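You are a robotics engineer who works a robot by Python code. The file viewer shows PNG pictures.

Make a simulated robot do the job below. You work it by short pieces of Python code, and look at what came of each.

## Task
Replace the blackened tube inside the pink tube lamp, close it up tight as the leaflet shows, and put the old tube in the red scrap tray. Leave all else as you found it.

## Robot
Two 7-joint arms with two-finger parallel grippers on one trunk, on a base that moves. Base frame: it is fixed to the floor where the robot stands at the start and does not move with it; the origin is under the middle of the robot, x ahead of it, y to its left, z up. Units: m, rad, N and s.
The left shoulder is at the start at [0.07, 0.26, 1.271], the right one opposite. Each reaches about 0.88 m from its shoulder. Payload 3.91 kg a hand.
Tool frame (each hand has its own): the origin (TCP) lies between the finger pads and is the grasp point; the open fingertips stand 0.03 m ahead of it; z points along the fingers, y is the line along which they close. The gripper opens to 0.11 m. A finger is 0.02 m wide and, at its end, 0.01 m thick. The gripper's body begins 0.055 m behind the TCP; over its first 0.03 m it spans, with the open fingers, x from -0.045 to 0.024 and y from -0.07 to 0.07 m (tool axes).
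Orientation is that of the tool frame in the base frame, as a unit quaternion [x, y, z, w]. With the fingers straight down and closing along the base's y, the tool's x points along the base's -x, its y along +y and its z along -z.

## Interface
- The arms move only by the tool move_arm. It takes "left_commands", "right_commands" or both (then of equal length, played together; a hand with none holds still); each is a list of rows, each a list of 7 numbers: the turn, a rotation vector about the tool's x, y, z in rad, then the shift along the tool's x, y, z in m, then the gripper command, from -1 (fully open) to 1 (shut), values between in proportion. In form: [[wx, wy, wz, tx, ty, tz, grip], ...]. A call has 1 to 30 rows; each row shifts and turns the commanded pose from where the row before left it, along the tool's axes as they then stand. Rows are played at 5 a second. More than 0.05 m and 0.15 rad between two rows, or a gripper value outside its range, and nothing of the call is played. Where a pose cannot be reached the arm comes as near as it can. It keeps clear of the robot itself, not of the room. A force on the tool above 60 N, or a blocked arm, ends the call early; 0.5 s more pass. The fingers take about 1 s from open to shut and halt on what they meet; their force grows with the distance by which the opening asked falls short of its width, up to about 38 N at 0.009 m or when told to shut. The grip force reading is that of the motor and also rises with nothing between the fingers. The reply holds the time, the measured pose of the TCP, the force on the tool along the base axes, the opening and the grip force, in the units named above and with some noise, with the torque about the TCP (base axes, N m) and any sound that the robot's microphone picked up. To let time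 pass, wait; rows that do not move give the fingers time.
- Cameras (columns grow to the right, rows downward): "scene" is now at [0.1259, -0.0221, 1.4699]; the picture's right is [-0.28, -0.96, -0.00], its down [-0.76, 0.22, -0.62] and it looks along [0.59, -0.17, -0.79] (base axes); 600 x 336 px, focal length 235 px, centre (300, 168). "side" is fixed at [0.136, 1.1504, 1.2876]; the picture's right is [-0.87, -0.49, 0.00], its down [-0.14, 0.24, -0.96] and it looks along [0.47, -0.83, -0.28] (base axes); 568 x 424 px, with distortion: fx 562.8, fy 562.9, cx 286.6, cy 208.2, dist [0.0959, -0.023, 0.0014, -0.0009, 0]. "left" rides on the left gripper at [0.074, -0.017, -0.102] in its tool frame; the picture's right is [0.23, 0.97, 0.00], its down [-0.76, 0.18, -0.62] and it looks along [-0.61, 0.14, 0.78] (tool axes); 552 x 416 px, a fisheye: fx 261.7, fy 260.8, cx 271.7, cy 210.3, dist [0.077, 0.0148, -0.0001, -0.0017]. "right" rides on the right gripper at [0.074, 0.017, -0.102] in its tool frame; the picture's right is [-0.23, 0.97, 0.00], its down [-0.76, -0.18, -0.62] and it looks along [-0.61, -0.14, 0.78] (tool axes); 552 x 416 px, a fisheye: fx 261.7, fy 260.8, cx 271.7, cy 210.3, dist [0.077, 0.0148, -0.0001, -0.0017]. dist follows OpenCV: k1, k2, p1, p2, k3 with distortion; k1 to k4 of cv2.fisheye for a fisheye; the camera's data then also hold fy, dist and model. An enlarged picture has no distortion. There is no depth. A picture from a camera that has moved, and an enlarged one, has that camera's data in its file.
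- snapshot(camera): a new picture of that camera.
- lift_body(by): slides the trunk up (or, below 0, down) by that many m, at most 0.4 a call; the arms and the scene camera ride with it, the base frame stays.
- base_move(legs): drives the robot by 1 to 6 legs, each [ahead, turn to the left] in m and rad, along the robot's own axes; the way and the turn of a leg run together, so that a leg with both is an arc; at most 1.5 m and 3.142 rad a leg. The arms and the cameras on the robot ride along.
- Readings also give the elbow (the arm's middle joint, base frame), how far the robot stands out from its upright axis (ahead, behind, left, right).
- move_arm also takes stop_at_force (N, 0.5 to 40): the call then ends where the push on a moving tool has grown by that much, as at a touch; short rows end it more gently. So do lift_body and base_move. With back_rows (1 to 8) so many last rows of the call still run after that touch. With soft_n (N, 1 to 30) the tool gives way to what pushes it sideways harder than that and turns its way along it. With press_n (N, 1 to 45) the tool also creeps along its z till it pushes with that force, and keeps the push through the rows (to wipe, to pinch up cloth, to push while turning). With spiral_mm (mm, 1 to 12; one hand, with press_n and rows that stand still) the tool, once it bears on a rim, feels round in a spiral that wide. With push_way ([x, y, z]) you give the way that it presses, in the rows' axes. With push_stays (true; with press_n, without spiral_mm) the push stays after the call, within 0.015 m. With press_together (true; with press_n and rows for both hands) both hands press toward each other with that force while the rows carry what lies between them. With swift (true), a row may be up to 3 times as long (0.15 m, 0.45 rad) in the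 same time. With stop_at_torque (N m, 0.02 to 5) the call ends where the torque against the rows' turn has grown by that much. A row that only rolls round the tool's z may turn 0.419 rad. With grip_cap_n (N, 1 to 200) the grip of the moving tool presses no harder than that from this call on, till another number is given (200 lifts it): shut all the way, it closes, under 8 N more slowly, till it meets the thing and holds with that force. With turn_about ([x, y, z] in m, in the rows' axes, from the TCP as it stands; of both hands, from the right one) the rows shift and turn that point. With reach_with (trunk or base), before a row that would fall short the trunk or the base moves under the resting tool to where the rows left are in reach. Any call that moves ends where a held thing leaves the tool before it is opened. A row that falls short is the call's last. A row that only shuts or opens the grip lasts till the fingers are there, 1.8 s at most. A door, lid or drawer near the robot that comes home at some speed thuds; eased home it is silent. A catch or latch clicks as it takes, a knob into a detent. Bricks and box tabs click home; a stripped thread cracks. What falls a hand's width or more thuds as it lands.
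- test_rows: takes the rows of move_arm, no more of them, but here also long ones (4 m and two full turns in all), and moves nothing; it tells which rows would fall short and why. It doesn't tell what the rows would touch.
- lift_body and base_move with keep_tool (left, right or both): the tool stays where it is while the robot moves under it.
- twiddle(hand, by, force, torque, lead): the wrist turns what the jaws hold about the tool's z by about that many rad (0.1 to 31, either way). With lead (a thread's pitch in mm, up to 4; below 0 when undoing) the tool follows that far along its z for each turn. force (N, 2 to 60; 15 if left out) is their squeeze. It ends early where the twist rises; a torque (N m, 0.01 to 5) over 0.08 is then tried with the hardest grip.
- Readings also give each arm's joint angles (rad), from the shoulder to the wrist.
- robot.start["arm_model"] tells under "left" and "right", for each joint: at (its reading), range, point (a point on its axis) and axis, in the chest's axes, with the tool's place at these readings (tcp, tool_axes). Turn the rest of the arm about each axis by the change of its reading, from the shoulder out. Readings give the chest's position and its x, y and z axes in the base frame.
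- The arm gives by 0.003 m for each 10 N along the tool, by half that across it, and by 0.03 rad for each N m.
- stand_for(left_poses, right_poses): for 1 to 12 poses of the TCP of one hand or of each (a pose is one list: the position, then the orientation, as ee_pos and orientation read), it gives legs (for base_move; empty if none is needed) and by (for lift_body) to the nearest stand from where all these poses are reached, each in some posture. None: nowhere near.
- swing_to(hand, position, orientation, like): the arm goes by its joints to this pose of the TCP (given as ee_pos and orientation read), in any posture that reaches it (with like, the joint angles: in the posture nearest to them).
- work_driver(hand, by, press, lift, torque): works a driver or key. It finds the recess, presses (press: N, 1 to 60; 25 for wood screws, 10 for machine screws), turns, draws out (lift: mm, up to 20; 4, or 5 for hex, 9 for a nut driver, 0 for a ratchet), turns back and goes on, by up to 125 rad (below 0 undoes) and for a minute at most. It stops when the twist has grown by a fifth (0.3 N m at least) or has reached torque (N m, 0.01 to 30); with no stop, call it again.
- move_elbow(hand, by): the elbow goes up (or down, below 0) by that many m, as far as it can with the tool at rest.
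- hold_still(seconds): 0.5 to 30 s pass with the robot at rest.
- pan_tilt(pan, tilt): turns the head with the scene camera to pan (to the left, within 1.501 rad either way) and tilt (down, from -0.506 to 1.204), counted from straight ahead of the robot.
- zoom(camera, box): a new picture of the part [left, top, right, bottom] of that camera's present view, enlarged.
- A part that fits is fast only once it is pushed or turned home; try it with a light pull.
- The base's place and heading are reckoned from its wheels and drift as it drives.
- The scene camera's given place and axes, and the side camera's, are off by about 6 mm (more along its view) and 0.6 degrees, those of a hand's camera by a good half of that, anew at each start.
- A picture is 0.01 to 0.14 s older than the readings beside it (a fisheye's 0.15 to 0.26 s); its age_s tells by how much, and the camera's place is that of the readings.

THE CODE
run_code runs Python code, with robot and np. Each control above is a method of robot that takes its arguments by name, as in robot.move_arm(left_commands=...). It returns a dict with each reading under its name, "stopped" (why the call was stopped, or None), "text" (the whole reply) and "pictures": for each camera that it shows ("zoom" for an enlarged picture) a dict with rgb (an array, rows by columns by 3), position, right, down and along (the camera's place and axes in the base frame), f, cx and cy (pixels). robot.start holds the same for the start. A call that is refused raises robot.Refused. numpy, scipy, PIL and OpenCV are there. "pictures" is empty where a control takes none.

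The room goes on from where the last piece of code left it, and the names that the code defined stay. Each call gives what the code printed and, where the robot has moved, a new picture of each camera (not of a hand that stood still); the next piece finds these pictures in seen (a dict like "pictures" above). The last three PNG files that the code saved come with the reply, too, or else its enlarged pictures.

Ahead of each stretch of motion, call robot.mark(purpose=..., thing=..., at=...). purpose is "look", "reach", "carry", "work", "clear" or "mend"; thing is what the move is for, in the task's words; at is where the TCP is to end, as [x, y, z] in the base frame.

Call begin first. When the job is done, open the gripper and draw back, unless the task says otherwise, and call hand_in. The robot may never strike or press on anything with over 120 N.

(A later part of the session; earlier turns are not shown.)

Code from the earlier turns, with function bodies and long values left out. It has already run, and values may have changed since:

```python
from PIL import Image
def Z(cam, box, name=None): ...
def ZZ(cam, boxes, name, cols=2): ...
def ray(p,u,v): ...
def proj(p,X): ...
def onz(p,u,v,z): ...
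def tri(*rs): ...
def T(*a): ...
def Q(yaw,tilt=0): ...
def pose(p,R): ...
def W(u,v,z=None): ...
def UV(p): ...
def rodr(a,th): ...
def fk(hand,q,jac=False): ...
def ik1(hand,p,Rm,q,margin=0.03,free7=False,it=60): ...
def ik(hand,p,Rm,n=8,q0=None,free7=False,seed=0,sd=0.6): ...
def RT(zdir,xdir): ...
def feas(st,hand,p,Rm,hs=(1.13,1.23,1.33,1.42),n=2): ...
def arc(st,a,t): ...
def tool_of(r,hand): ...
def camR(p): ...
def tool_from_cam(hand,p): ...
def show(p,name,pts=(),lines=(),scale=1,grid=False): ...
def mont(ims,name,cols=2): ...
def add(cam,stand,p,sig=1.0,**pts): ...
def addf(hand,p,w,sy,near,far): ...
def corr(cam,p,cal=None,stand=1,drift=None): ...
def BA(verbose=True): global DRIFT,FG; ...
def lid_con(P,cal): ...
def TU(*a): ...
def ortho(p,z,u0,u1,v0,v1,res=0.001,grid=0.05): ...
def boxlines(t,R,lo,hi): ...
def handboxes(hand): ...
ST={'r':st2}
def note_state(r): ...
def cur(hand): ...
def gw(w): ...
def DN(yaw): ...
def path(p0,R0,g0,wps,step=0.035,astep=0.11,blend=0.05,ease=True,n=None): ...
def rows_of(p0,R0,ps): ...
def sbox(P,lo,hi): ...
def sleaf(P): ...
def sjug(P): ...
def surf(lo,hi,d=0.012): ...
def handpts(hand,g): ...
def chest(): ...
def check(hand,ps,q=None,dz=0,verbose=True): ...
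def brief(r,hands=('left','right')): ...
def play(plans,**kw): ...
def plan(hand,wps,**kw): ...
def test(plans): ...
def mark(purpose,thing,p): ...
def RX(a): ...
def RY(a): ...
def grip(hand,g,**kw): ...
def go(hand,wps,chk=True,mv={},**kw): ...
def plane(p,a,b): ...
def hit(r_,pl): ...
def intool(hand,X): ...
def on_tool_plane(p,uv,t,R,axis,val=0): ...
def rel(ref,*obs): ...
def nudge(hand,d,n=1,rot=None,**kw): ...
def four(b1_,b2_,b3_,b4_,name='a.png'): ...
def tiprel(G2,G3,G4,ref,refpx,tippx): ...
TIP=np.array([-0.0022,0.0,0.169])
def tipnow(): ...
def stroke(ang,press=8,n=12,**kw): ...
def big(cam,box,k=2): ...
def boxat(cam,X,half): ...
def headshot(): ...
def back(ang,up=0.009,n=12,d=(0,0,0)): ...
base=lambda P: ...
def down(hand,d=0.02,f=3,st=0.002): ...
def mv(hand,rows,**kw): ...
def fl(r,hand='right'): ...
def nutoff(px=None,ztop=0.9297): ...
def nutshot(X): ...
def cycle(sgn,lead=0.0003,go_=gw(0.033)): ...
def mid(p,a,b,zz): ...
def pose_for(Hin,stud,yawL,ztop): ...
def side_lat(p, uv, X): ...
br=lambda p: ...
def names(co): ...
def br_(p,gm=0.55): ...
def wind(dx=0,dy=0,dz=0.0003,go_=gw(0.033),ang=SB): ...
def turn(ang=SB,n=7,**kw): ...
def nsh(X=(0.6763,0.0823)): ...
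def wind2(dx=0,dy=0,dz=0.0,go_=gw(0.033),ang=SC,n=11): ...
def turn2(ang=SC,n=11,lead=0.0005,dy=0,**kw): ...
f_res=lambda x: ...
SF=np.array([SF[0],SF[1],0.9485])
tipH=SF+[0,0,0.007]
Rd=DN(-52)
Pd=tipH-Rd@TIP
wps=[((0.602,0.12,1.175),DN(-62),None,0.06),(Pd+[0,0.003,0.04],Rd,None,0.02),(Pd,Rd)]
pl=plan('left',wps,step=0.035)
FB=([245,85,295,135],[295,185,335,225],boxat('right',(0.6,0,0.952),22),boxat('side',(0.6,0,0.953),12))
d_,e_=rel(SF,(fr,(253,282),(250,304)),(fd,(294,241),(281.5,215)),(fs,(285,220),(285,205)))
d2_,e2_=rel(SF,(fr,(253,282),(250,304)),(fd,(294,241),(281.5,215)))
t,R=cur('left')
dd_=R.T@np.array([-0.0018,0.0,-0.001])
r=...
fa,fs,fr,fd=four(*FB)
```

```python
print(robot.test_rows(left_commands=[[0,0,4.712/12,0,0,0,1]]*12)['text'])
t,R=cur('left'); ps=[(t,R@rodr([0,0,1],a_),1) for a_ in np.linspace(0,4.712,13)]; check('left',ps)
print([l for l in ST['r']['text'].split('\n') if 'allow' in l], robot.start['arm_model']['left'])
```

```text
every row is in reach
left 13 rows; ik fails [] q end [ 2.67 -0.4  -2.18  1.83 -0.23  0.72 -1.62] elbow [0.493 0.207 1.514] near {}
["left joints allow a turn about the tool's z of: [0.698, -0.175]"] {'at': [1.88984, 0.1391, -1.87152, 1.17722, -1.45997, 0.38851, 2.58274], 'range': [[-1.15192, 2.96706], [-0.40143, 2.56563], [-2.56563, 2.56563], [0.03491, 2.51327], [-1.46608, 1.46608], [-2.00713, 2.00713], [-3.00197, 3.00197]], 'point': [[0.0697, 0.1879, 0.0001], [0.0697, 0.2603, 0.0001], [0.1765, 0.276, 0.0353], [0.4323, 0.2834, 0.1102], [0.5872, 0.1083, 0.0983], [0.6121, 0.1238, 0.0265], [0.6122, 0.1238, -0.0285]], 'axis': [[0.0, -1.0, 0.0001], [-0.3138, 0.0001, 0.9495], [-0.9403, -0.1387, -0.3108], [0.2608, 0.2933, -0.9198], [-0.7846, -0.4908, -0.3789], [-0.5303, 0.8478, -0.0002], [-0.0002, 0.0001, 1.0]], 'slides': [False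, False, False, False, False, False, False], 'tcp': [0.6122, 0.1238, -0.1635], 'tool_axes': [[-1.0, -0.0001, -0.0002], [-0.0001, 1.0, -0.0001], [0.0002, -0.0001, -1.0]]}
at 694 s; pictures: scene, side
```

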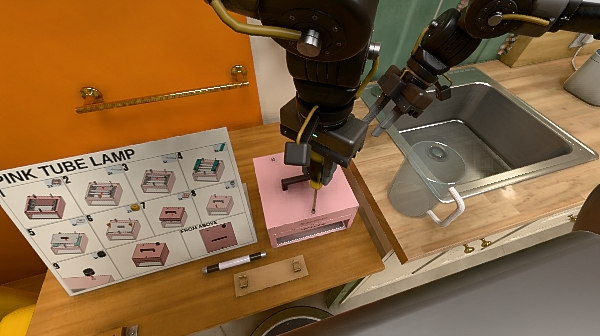

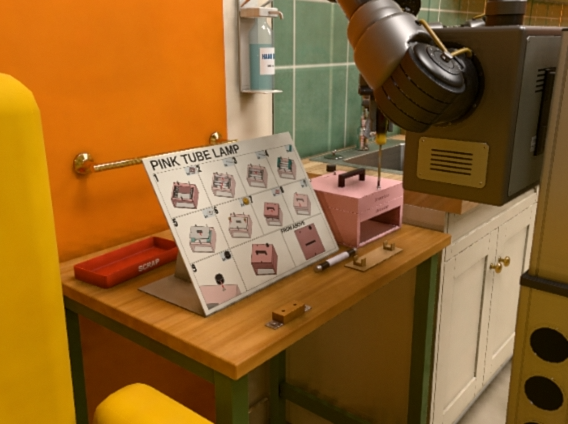

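```python
SH=[]
def sshot(box,X):
    p=corr('side',Z('side',box),stand=0); u_,v_=proj(p,W(*X)); return Image.fromarray(p['rgb']).crop((int(u_)-90,int(v_)-110,int(u_)+110,int(v_)+70))
SH.append(sshot(FB[3],(0.6,0,0.946)))
r=stroke(4.712,8); print(tipnow()); SH.append(sshot(FB[3],(0.6,0,0.946)))
fa,fs,fr,fd=four(*FB); mont(SH,'b.png',cols=4)
```

```text
t 697.7 stopped None chest z 1.2199
  left [ 0.6004 -0.0015  1.113 ] F [-0.4  1.3  5.6] T [0.11 0.14 0.01] w 0.0285 gf 37.5 q [2.334, -0.295, -1.794, 1.761, -0.949, 0.627, -1.873]
  > left joints allow a turn about the tool's z of: [0.0, -4.887]
[0.5993 0.002  0.9451]
at 698 s; pictures: scene, left, side, a.png, b.png
```

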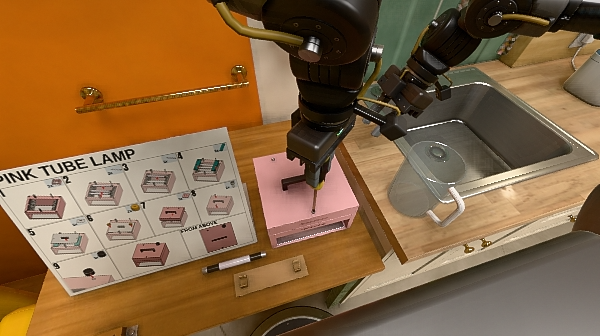

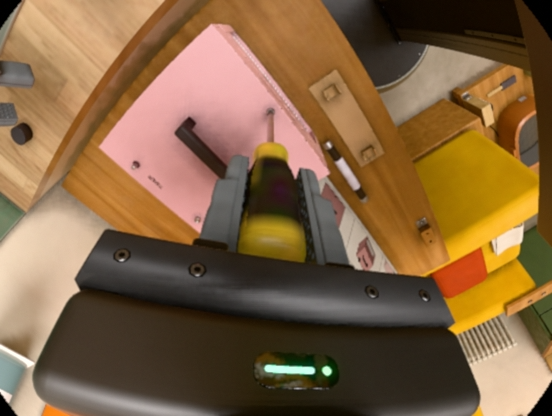

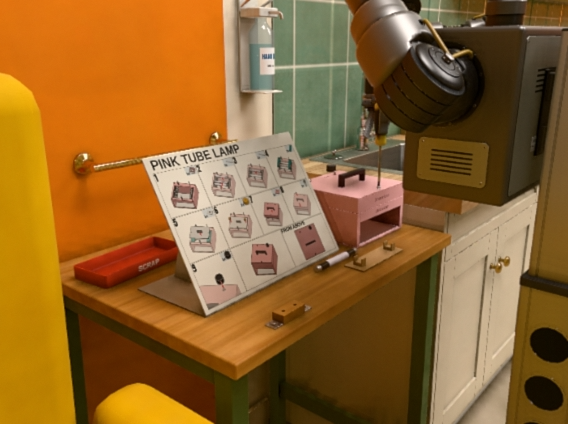

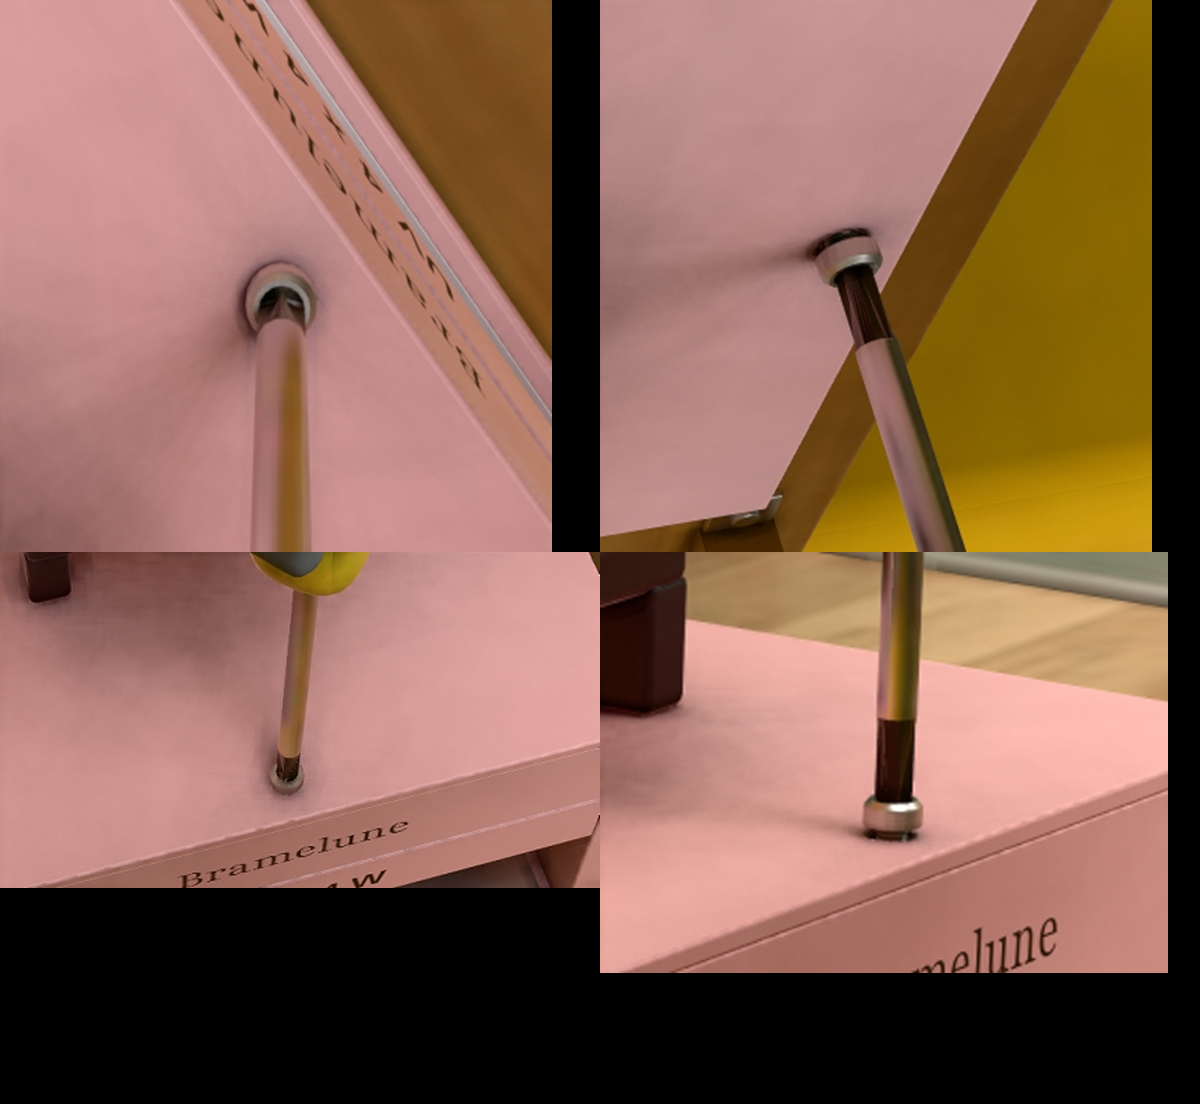

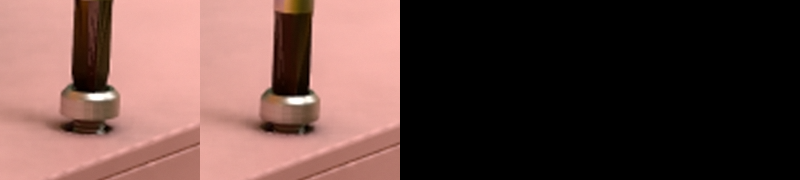

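```python
r=back(-4.712,up=0.0075); print(tipnow())
fa,fs,fr,fd=four(*FB)
```

```text
t 701.0 stopped None chest z 1.22
  left [0.6013 0.0014 1.1186] F [-0.2  0.4 -0.7] T [0.   0.05 0.01] w 0.0285 gf 38.1 q [2.199, -0.278, -1.634, 1.73, -1.216, 0.553, 2.745]
  > left joints allow a turn about the tool's z of: [1.745, -0.175]
[ 0.6018 -0.0002  0.9501]
at 701 s; pictures: scene, left, side, a.png
```

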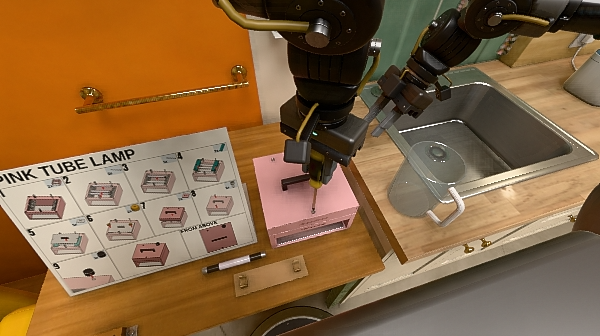

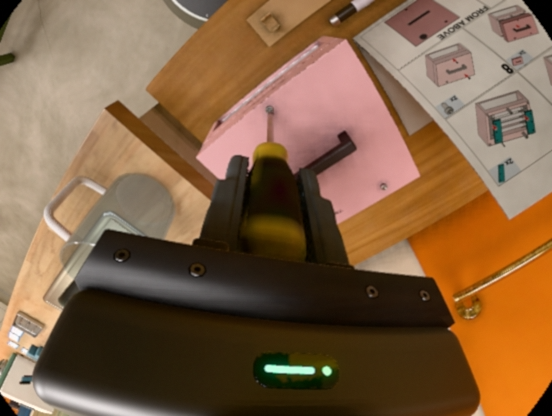

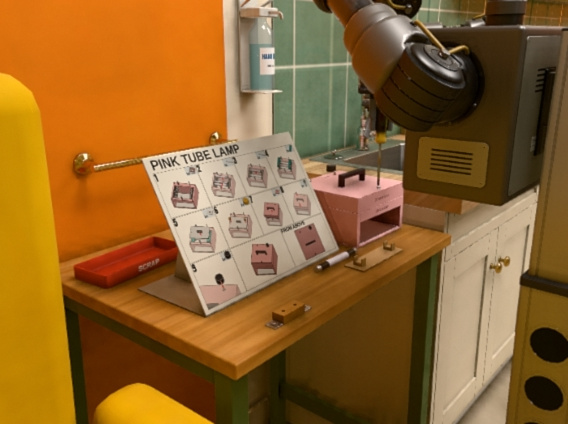

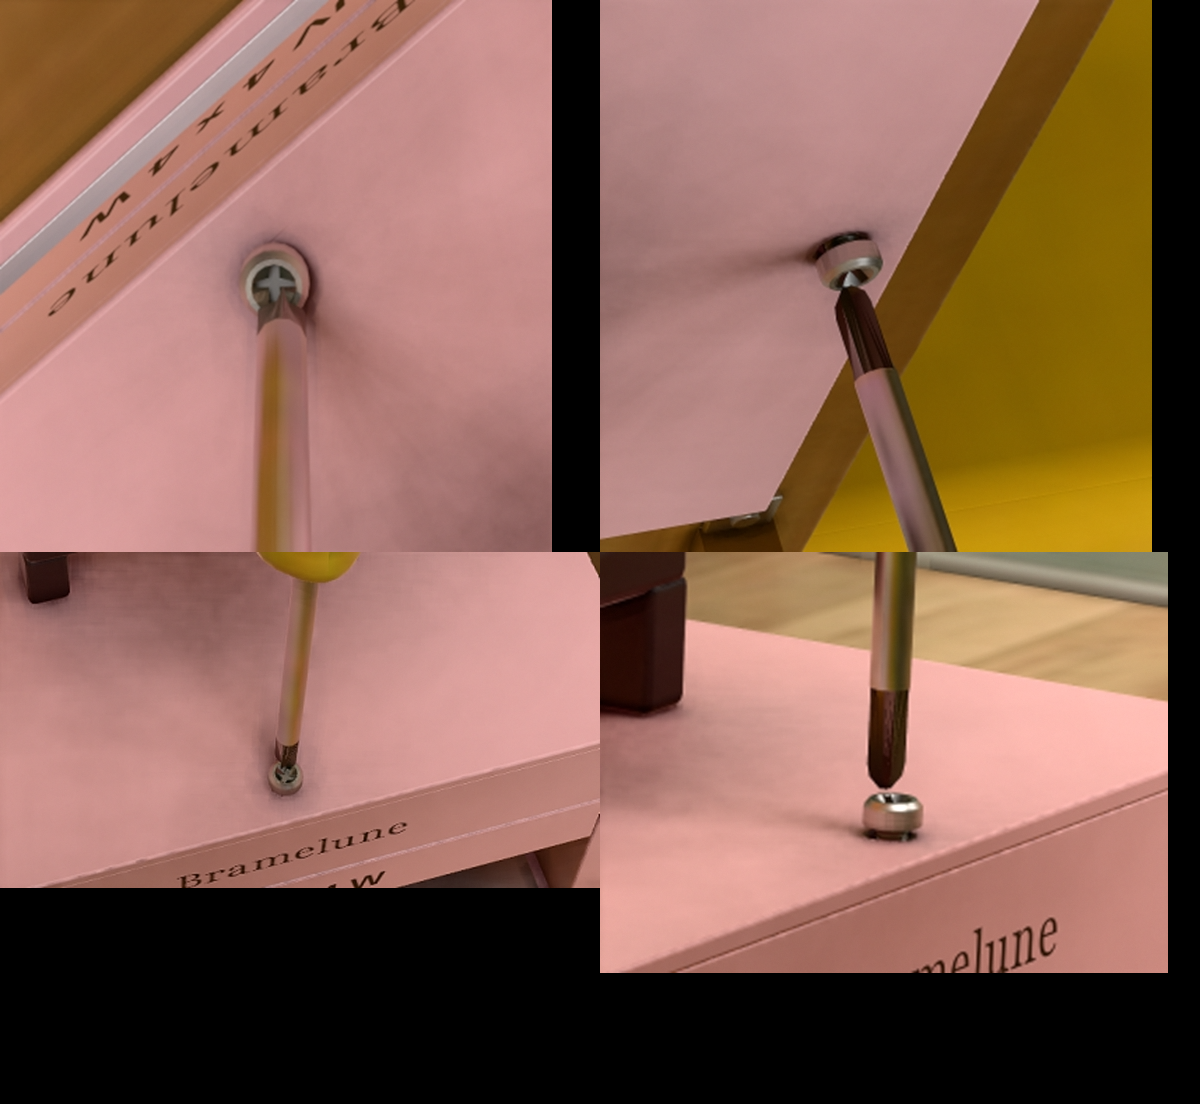

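```python
d_,e_=rel(SF,(fr,(252,279),(251,286)),(fd,(294,245),(286,235))); print(d_,e_)
def stroke2(d=(0,0,0),press=8,rows=None,**kw):
    t,R=cur('left'); dd=R.T@np.array([d[0],d[1],0.0])
    pre=[[0,0,0,float(dd[0]),float(dd[1]),0.001,1],[0,0,0,0,0,0.002,1],[0,0,0,0,0,0,1]]
    rows=[[0,0,4.712/12,0,0,0,1]]*12 if rows is None else rows
    r=note_state(robot.move_arm(left_commands=pre+rows,press_n=press,turn_about=list(map(float,TIP)),**kw)); brief(r,['left']); return r
r=stroke2(-d_*0.9); SH.append(sshot(FB[3],(0.6,0,0.946)))
r=back(-4.712,up=0.008); print(tipnow())
fa,fs,fr,fd=four(*FB); mont(SH,'b.png',cols=4)
```

```text
[0.0009 0.0001 0.0013] [0.0005, 0.0005]
t 704.8 stopped None chest z 1.2199
  left [ 0.599  -0.0018  1.1127] F [-1.2  1.5  9.1] T [0.28 0.14 0.02] w 0.0285 gf 37.6 q [2.337, -0.3, -1.794, 1.765, -0.948, 0.621, -1.873]
  > left joints allow a turn about the tool's z of: [0.0, -4.887]
t 708.3 stopped None chest z 1.2199
  left [0.6002 0.0015 1.1183] F [ 0.3 -0.5 -1.3] T [-0.02 -0.01 -0.03] w 0.0285 gf 37.7 q [2.204, -0.276, -1.635, 1.735, -1.211, 0.557, 2.752]
  > left joints allow a turn about the tool's z of: [1.745, -0.175]
[0.5994 0.0013 0.9496]
at 708 s; pictures: scene, side, a.png, b.png
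```

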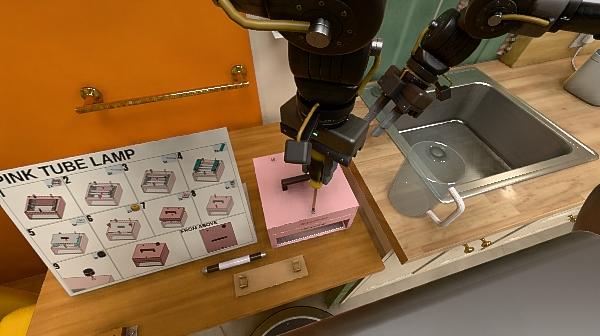

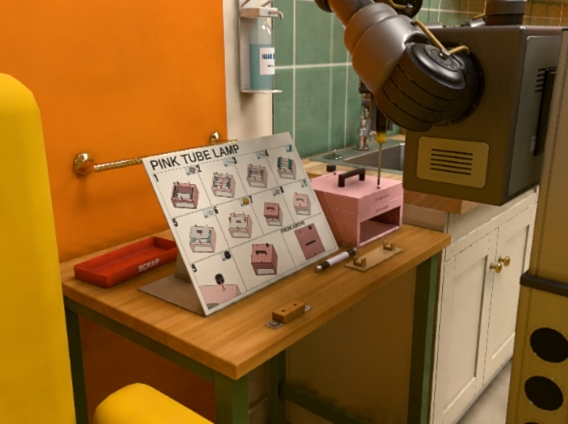

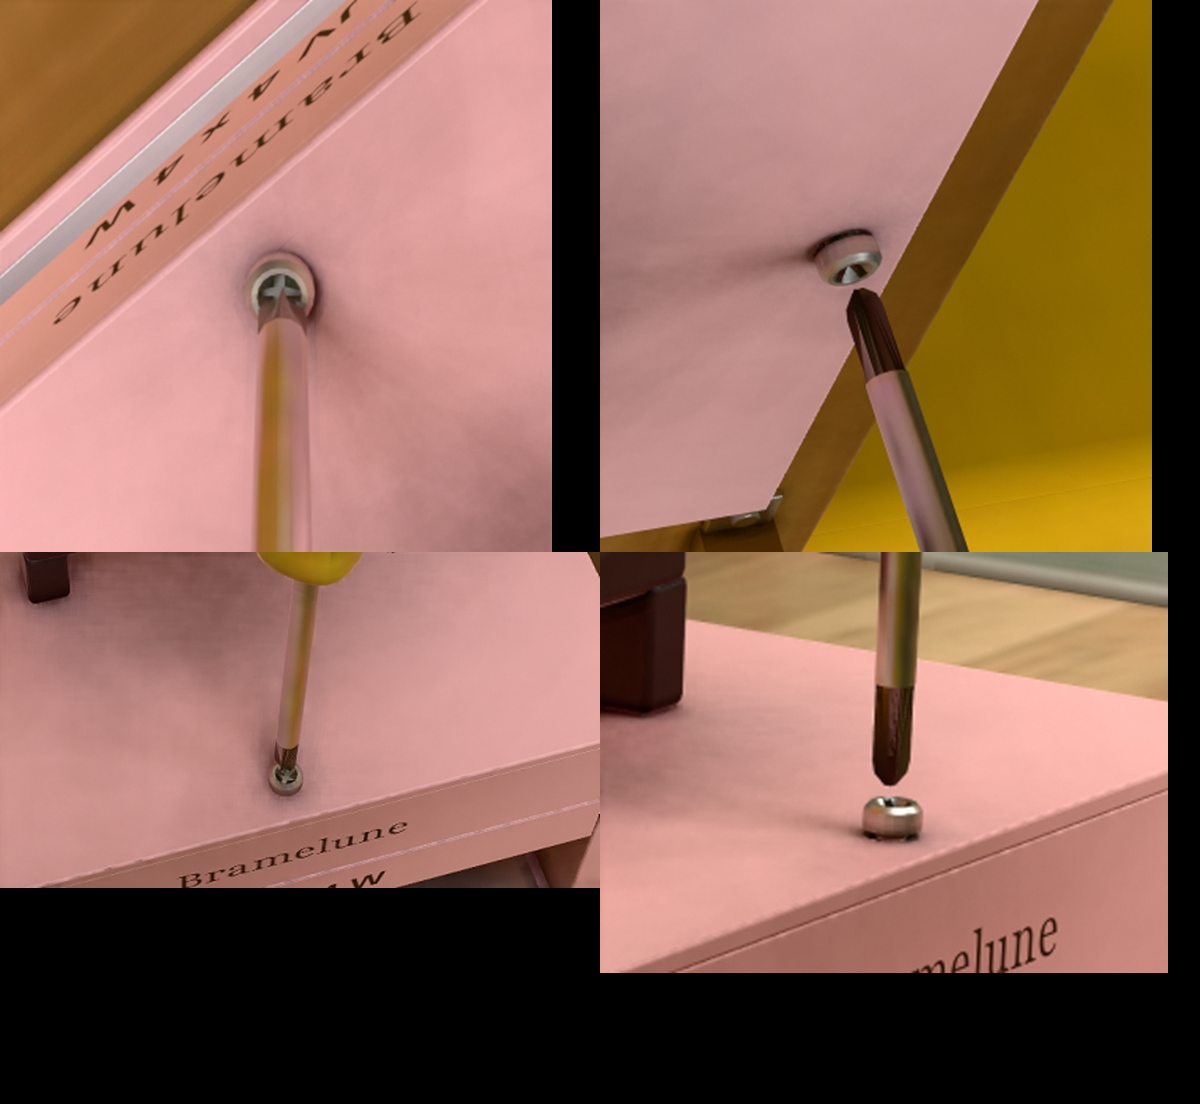

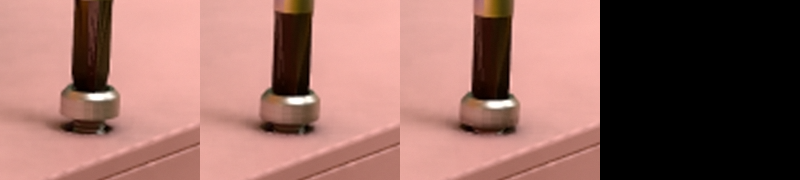

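```python
d_,e_=rel(SF,(fr,(251,275),(260,289)),(fd,(293,249),(291,233))); print(d_,e_)
r=stroke2(-d_*0.7,stop_at_torque=0.25); SH.append(sshot(FB[3],(0.6,0,0.946)))
if not r['stopped']:
    r=back(-4.712,up=0.008); print(tipnow())
fa,fs,fr,fd=four(*FB); mont(SH,'b.png',cols=4)
```

```text
[-0.0003  0.0005  0.0026] [0.0004, 0.0004]
t 711.9 stopped None chest z 1.2197
  left [ 0.5996 -0.0009  1.1122] F [-0.4  0.7  6.3] T [0.12 0.18 0.01] w 0.0285 gf 38.5 q [2.34, -0.3, -1.808, 1.759, -0.93, 0.63, -1.869]
  > left joints allow a turn about the tool's z of: [0.0, -4.887]
t 715.2 stopped None chest z 1.2202
  left [ 0.6009 -0.      1.1164] F [ 0.   0.4 -0.8] T [ 0.03  0.01 -0.02] w 0.0285 gf 37.9 q [2.173, -0.281, -1.609, 1.723, -1.257, 0.536, 2.74]
  > left joints allow a turn about the tool's z of: [1.92, -0.175]
[0.6012 0.0002 0.9487]
at 715 s; pictures: scene, side, a.png, b.png
```

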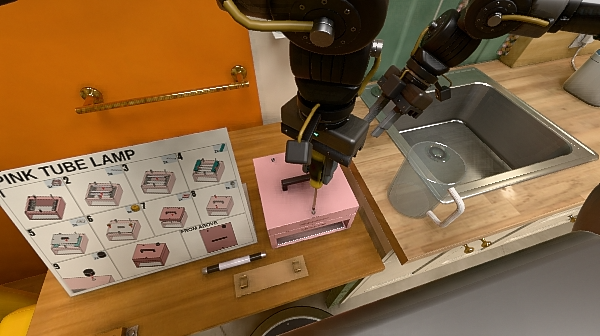

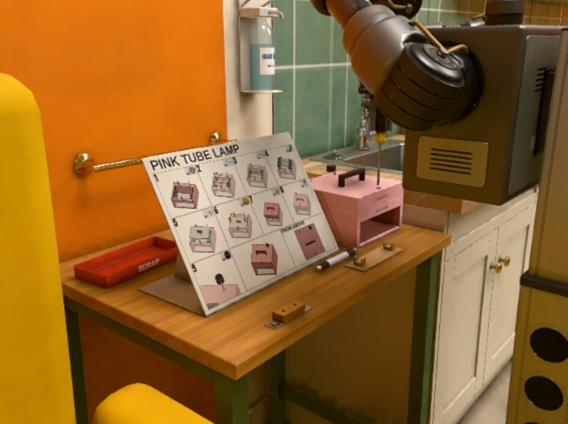

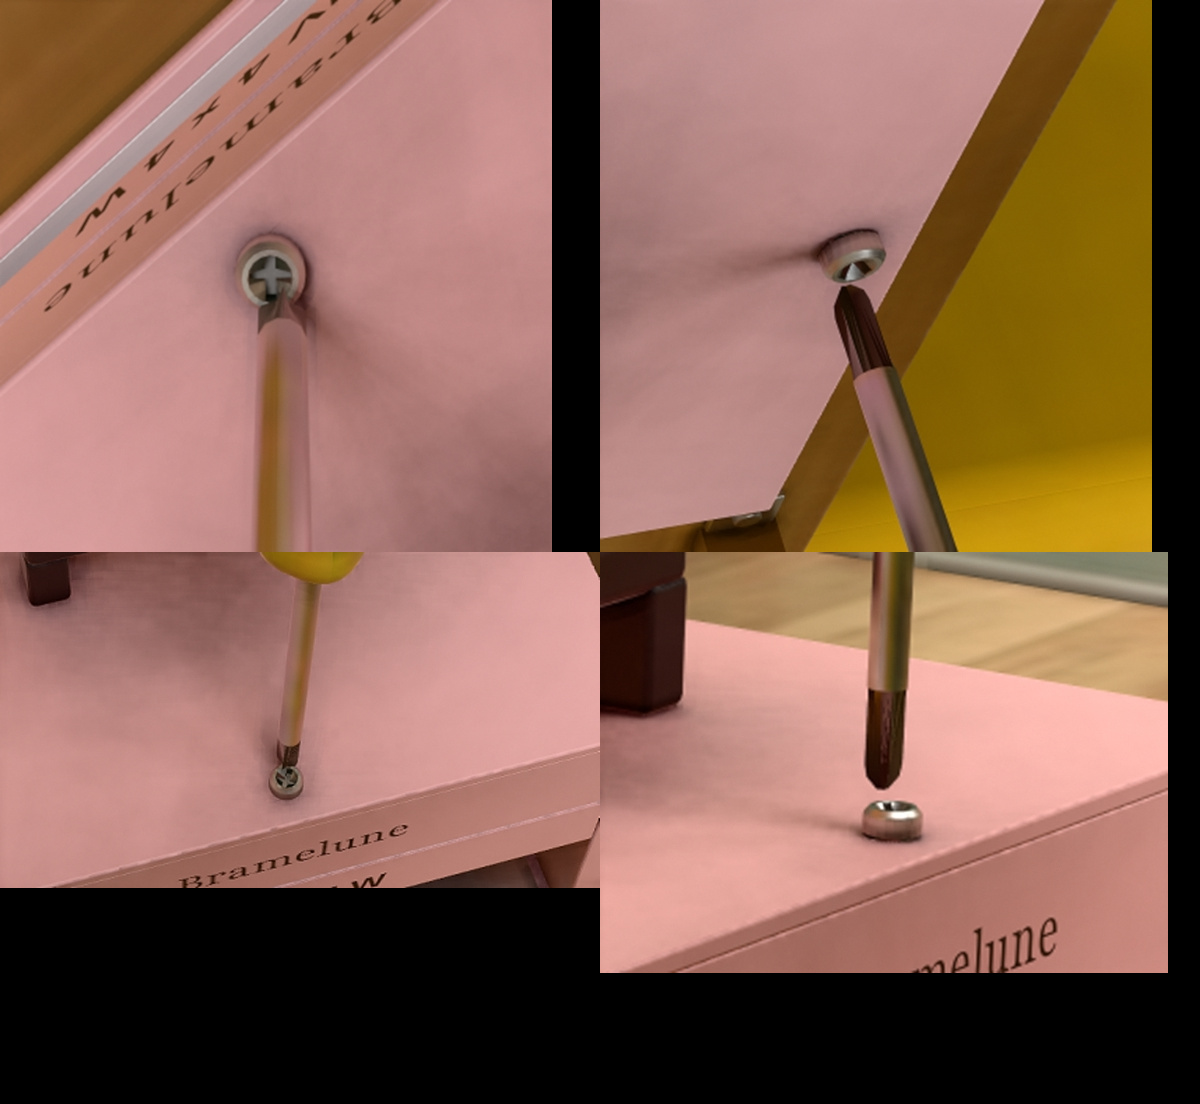

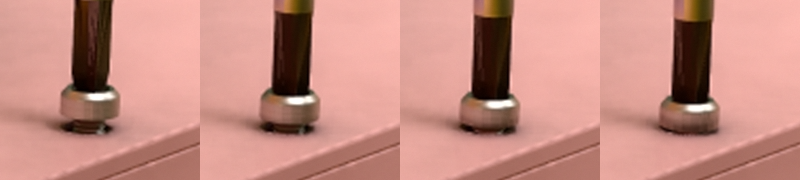

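```python
d_,e_=rel(SF,(fr,(254,272),(249,285)),(fd,(293,253),(283,237))); print(d_,e_)
rows_=[[0,0,0.38,0,0,0,1]]*6+[[0,0,0.115,0,0,0,1]]*21
r=stroke2(-d_*0.85,press=14,rows=rows_,stop_at_torque=0.3); SH.append(sshot(FB[3],(0.6,0,0.946)))
fa,fs,fr,fd=four(*FB); mont(SH,'b.png',cols=4)
```

```text
[ 0.0016 -0.      0.0022] [0.0003, 0.0003]
t 721.2 stopped stopped in row 28 (left hand): the arm was blocked (arm near the robot's body); the commanded pose is now the measured one chest z 1.219
  left [ 0.5995 -0.0023  1.1103] F [ 0.1  0.9 -0.1] T [0.08 0.02 0.02] w 0.0285 gf 38.3 q [2.368, -0.311, -1.834, 1.761, -0.887, 0.648, -1.367]
  > left joints allow a turn about the tool's z of: [0.0, -4.538]
  > stops so far: 1
  > stopped in row 28 (left hand): the arm was blocked (arm near the robot's body); the commanded pose is now the measured one
at 721 s; pictures: scene, left, side, a.png, b.png
```

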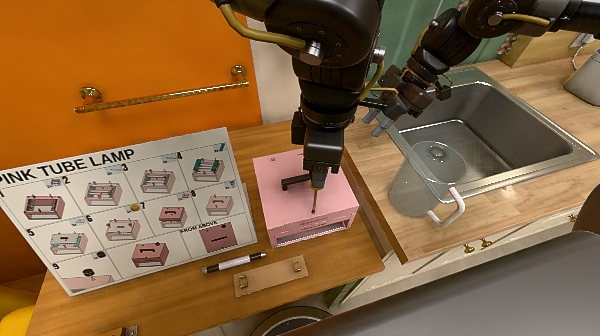

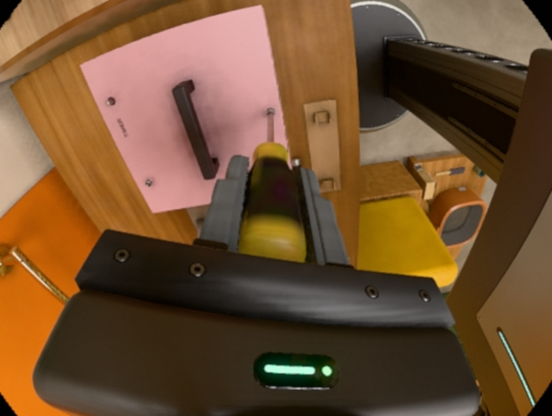

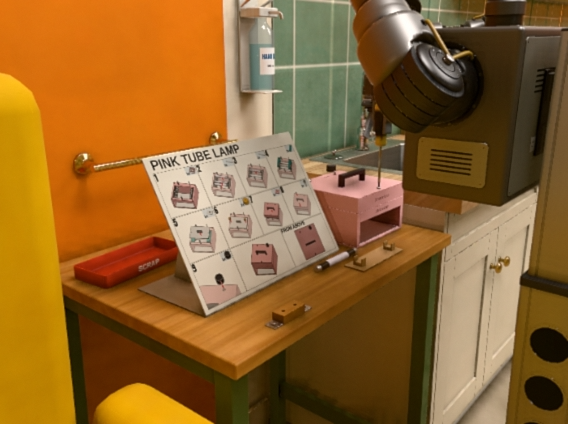

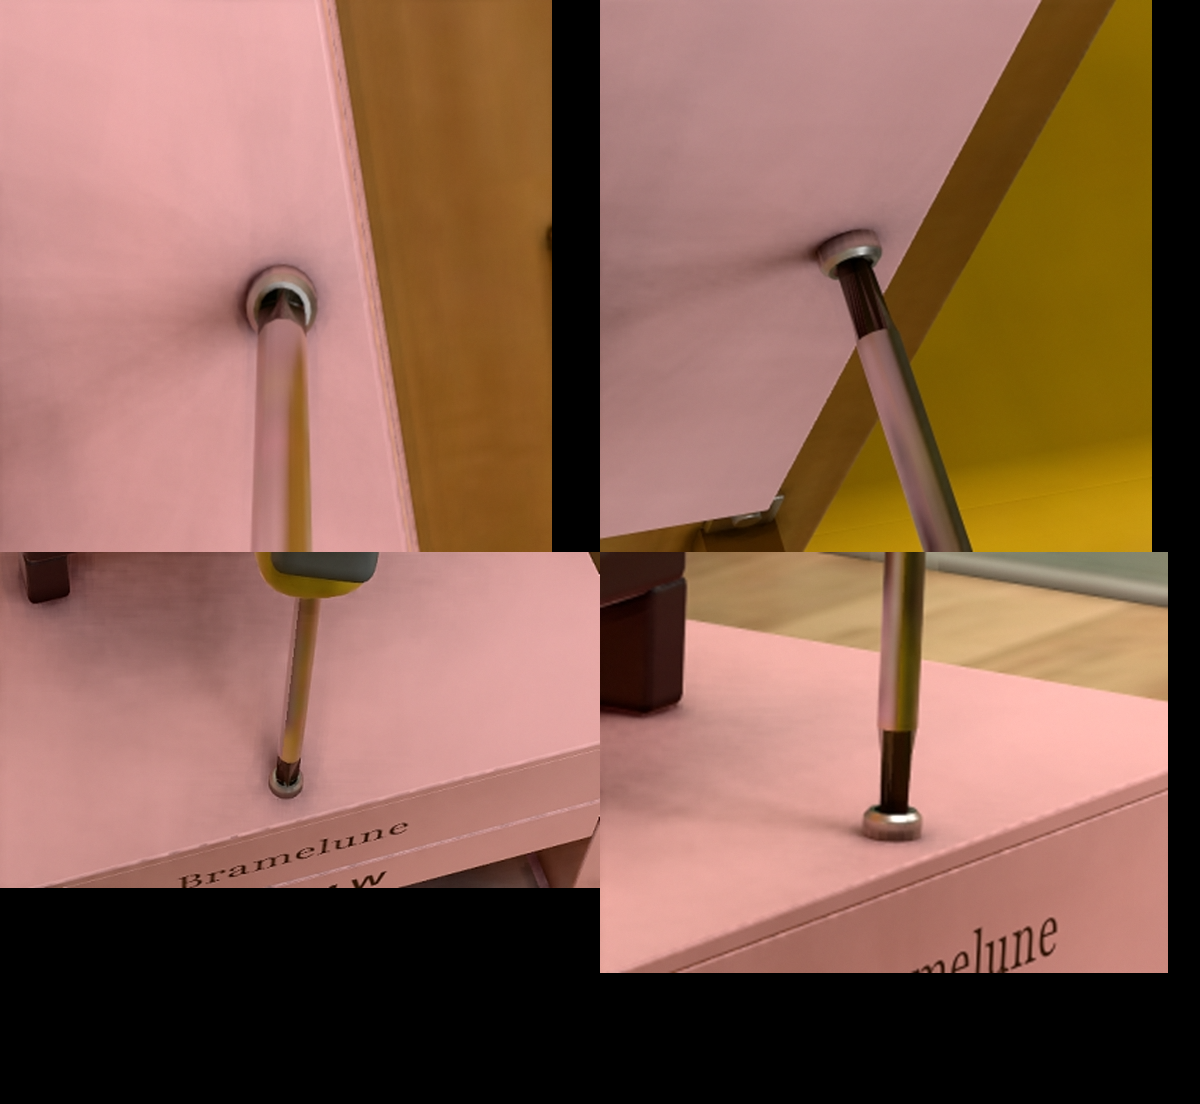

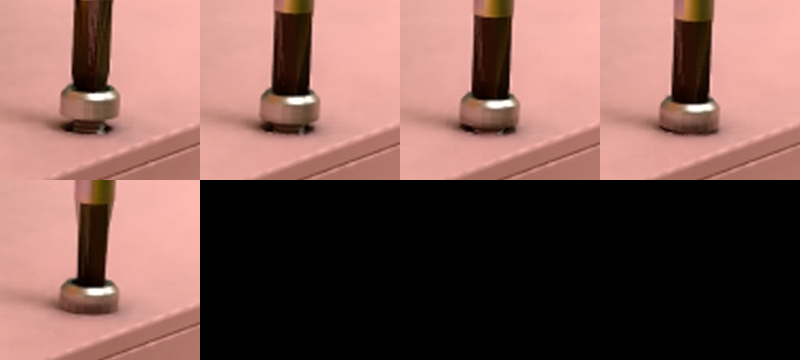

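```python
r=back(-np.pi,up=0.0065,n=8); print(tipnow())
fa,fs,fr,fd=four(*FB)
```

```text
t 723.7 stopped None chest z 1.2193
  left [0.6021 0.0011 1.1202] F [-0.8 -0.2 -0.8] T [-0.03 -0.04  0.02] w 0.0285 gf 37.8 q [2.211, -0.283, -1.642, 1.723, -1.211, 0.567, 1.66]
  > left joints allow a turn about the tool's z of: [1.396, -1.396]
  > stops so far: 1
[0.6006 0.0017 0.9504]
at 724 s; pictures: scene, left, side, a.png
```

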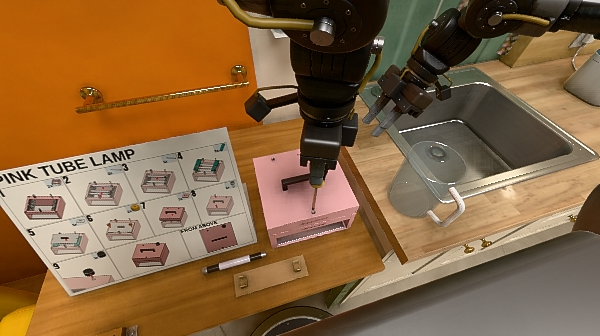

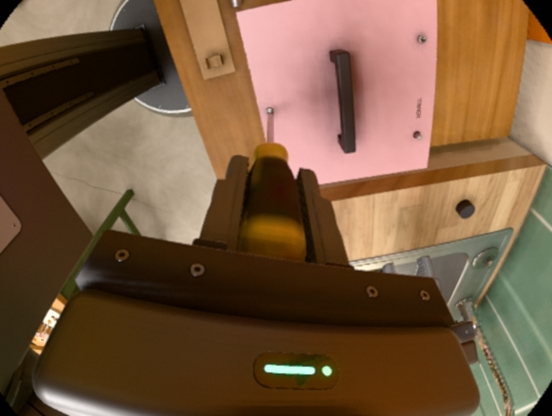

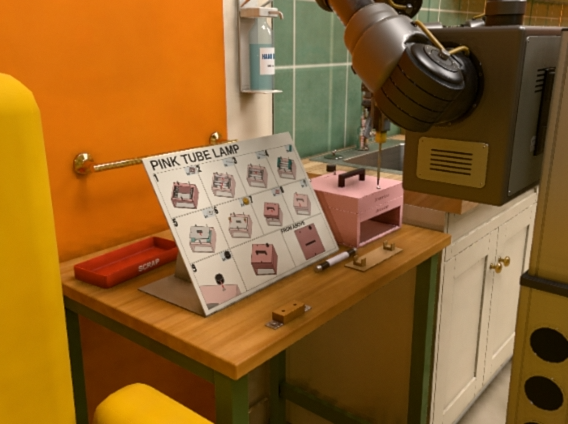

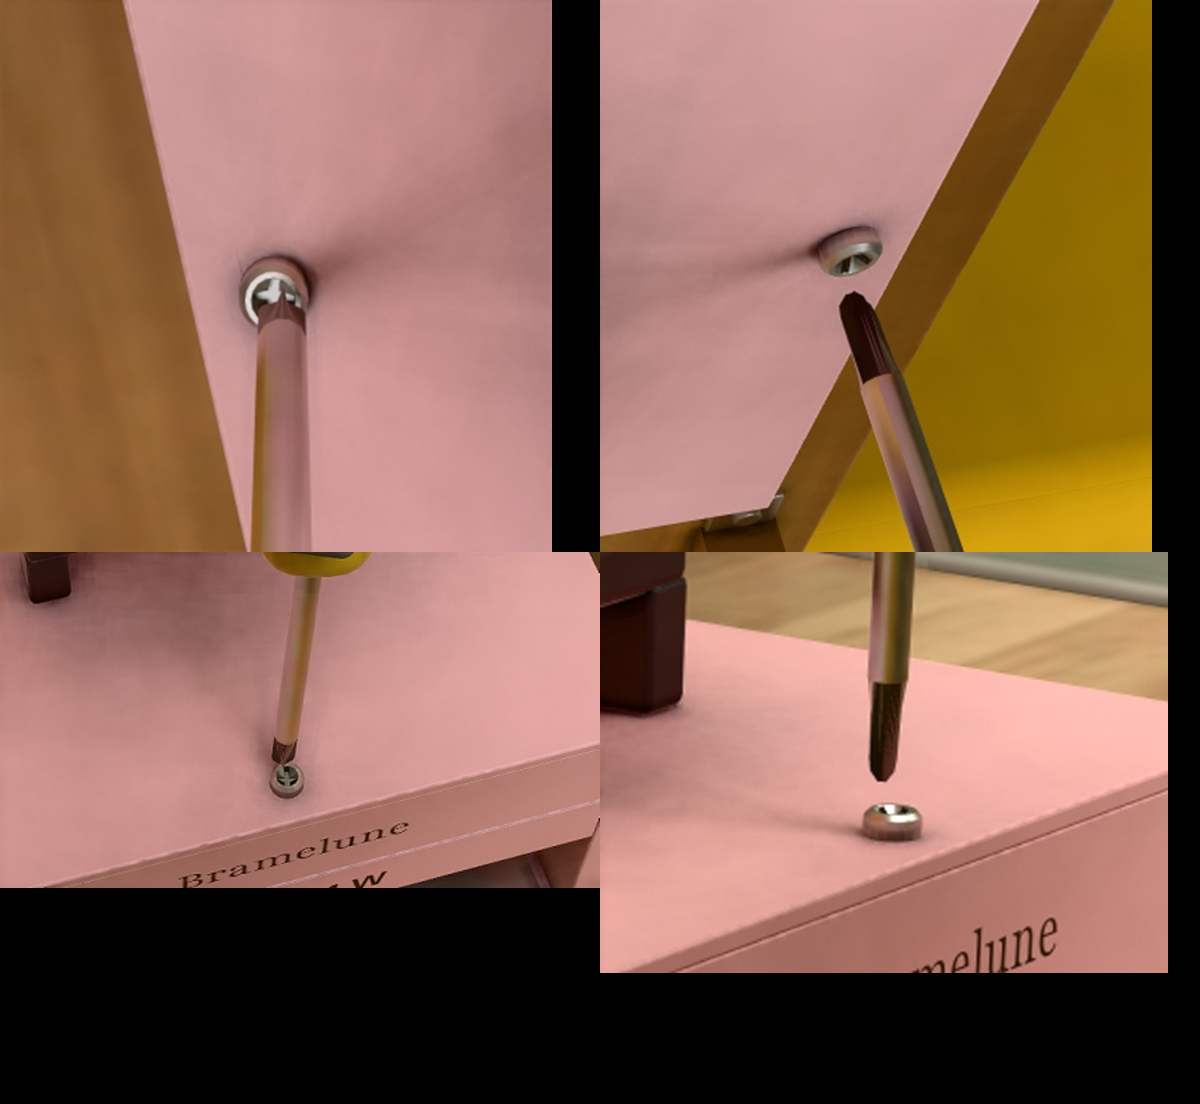

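```python
d_,e_=rel(SF,(fr,(253,264),(252,291)),(fd,(293,257),(281,229))); print(d_,e_)
rows_=[[0,0,0,0,0,0.002,1],[0,0,0.06,0,0,0,1],[0,0,0.06,0,0,0,1]]+[[0,0,0.06,0,0,0,1]]*20
r=stroke2(-d_*0.85,press=15,rows=rows_,stop_at_torque=0.4); SH.append(sshot(FB[3],(0.6,0,0.946)))
fa,fs,fr,fd=four(*FB); mont(SH,'b.png',cols=4)
```

```text
[0.0015 0.0008 0.0043] [0.0004, 0.0004]
t 730.9 stopped None chest z 1.2191
  left [ 0.6024 -0.0018  1.1113] F [-0.6  1.1 13.4] T [0.12 0.14 0.35] w 0.0285 gf 37.3 q [2.292, -0.3, -1.761, 1.733, -1.03, 0.618, 0.4]
  > left joints allow a turn about the tool's z of: [0.175, -2.618]
  > stops so far: 1
at 731 s; pictures: scene, left, side, a.png, b.png
```

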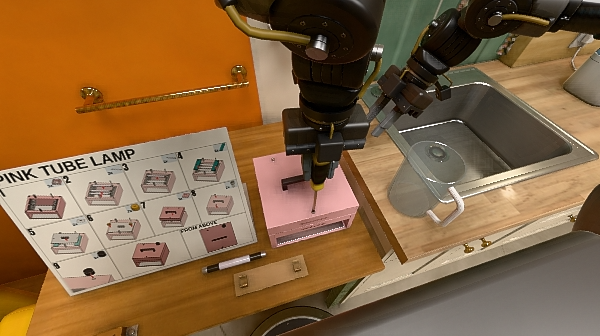

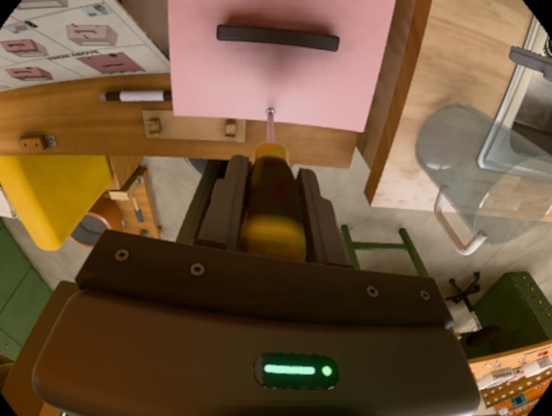

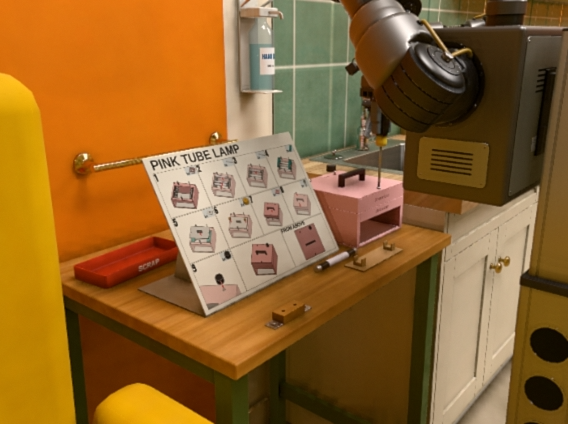

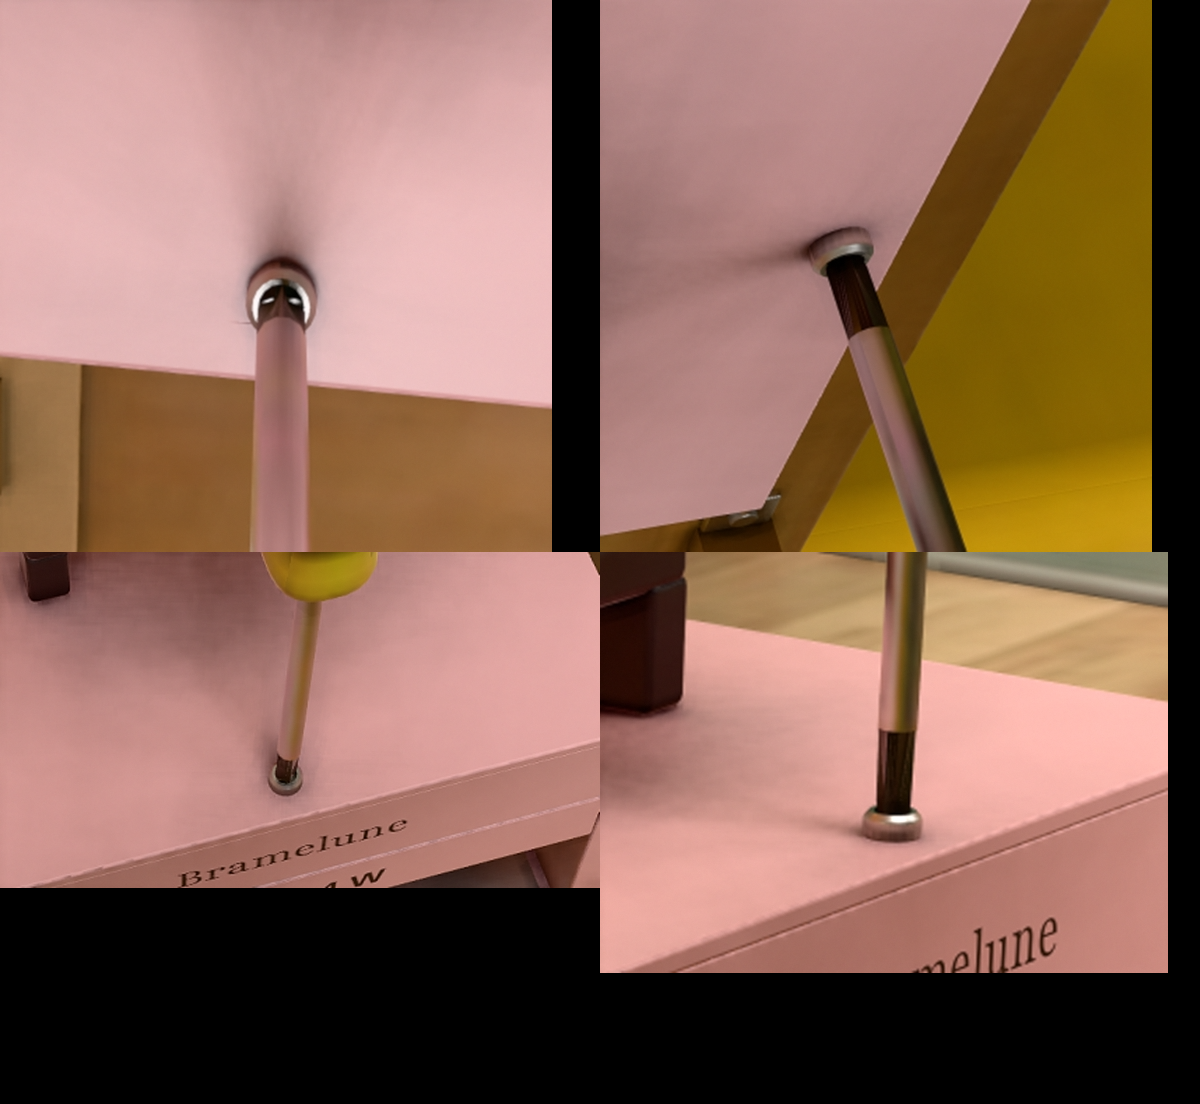

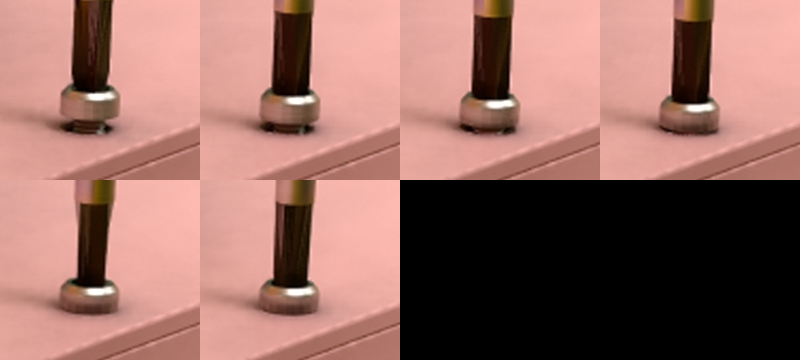

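```python
r=note_state(robot.move_arm(left_commands=[[0,0,0.025,0,0,0,1]]*8,press_n=18,turn_about=list(map(float,TIP)),stop_at_torque=0.2)); brief(r,['left'])
fa,fs,fr,fd=four(*FB)
```

```text
t 733.0 stopped None chest z 1.2191
  left [ 0.6019 -0.0013  1.1118] F [-1.2  1.  18.6] T [0.12 0.19 0.39] w 0.0285 gf 37.7 q [2.304, -0.298, -1.777, 1.74, -0.997, 0.621, 0.222]
  > left joints allow a turn about the tool's z of: [0.0, -2.793]
  > stops so far: 1
at 733 s; pictures: scene, left, side, a.png
```

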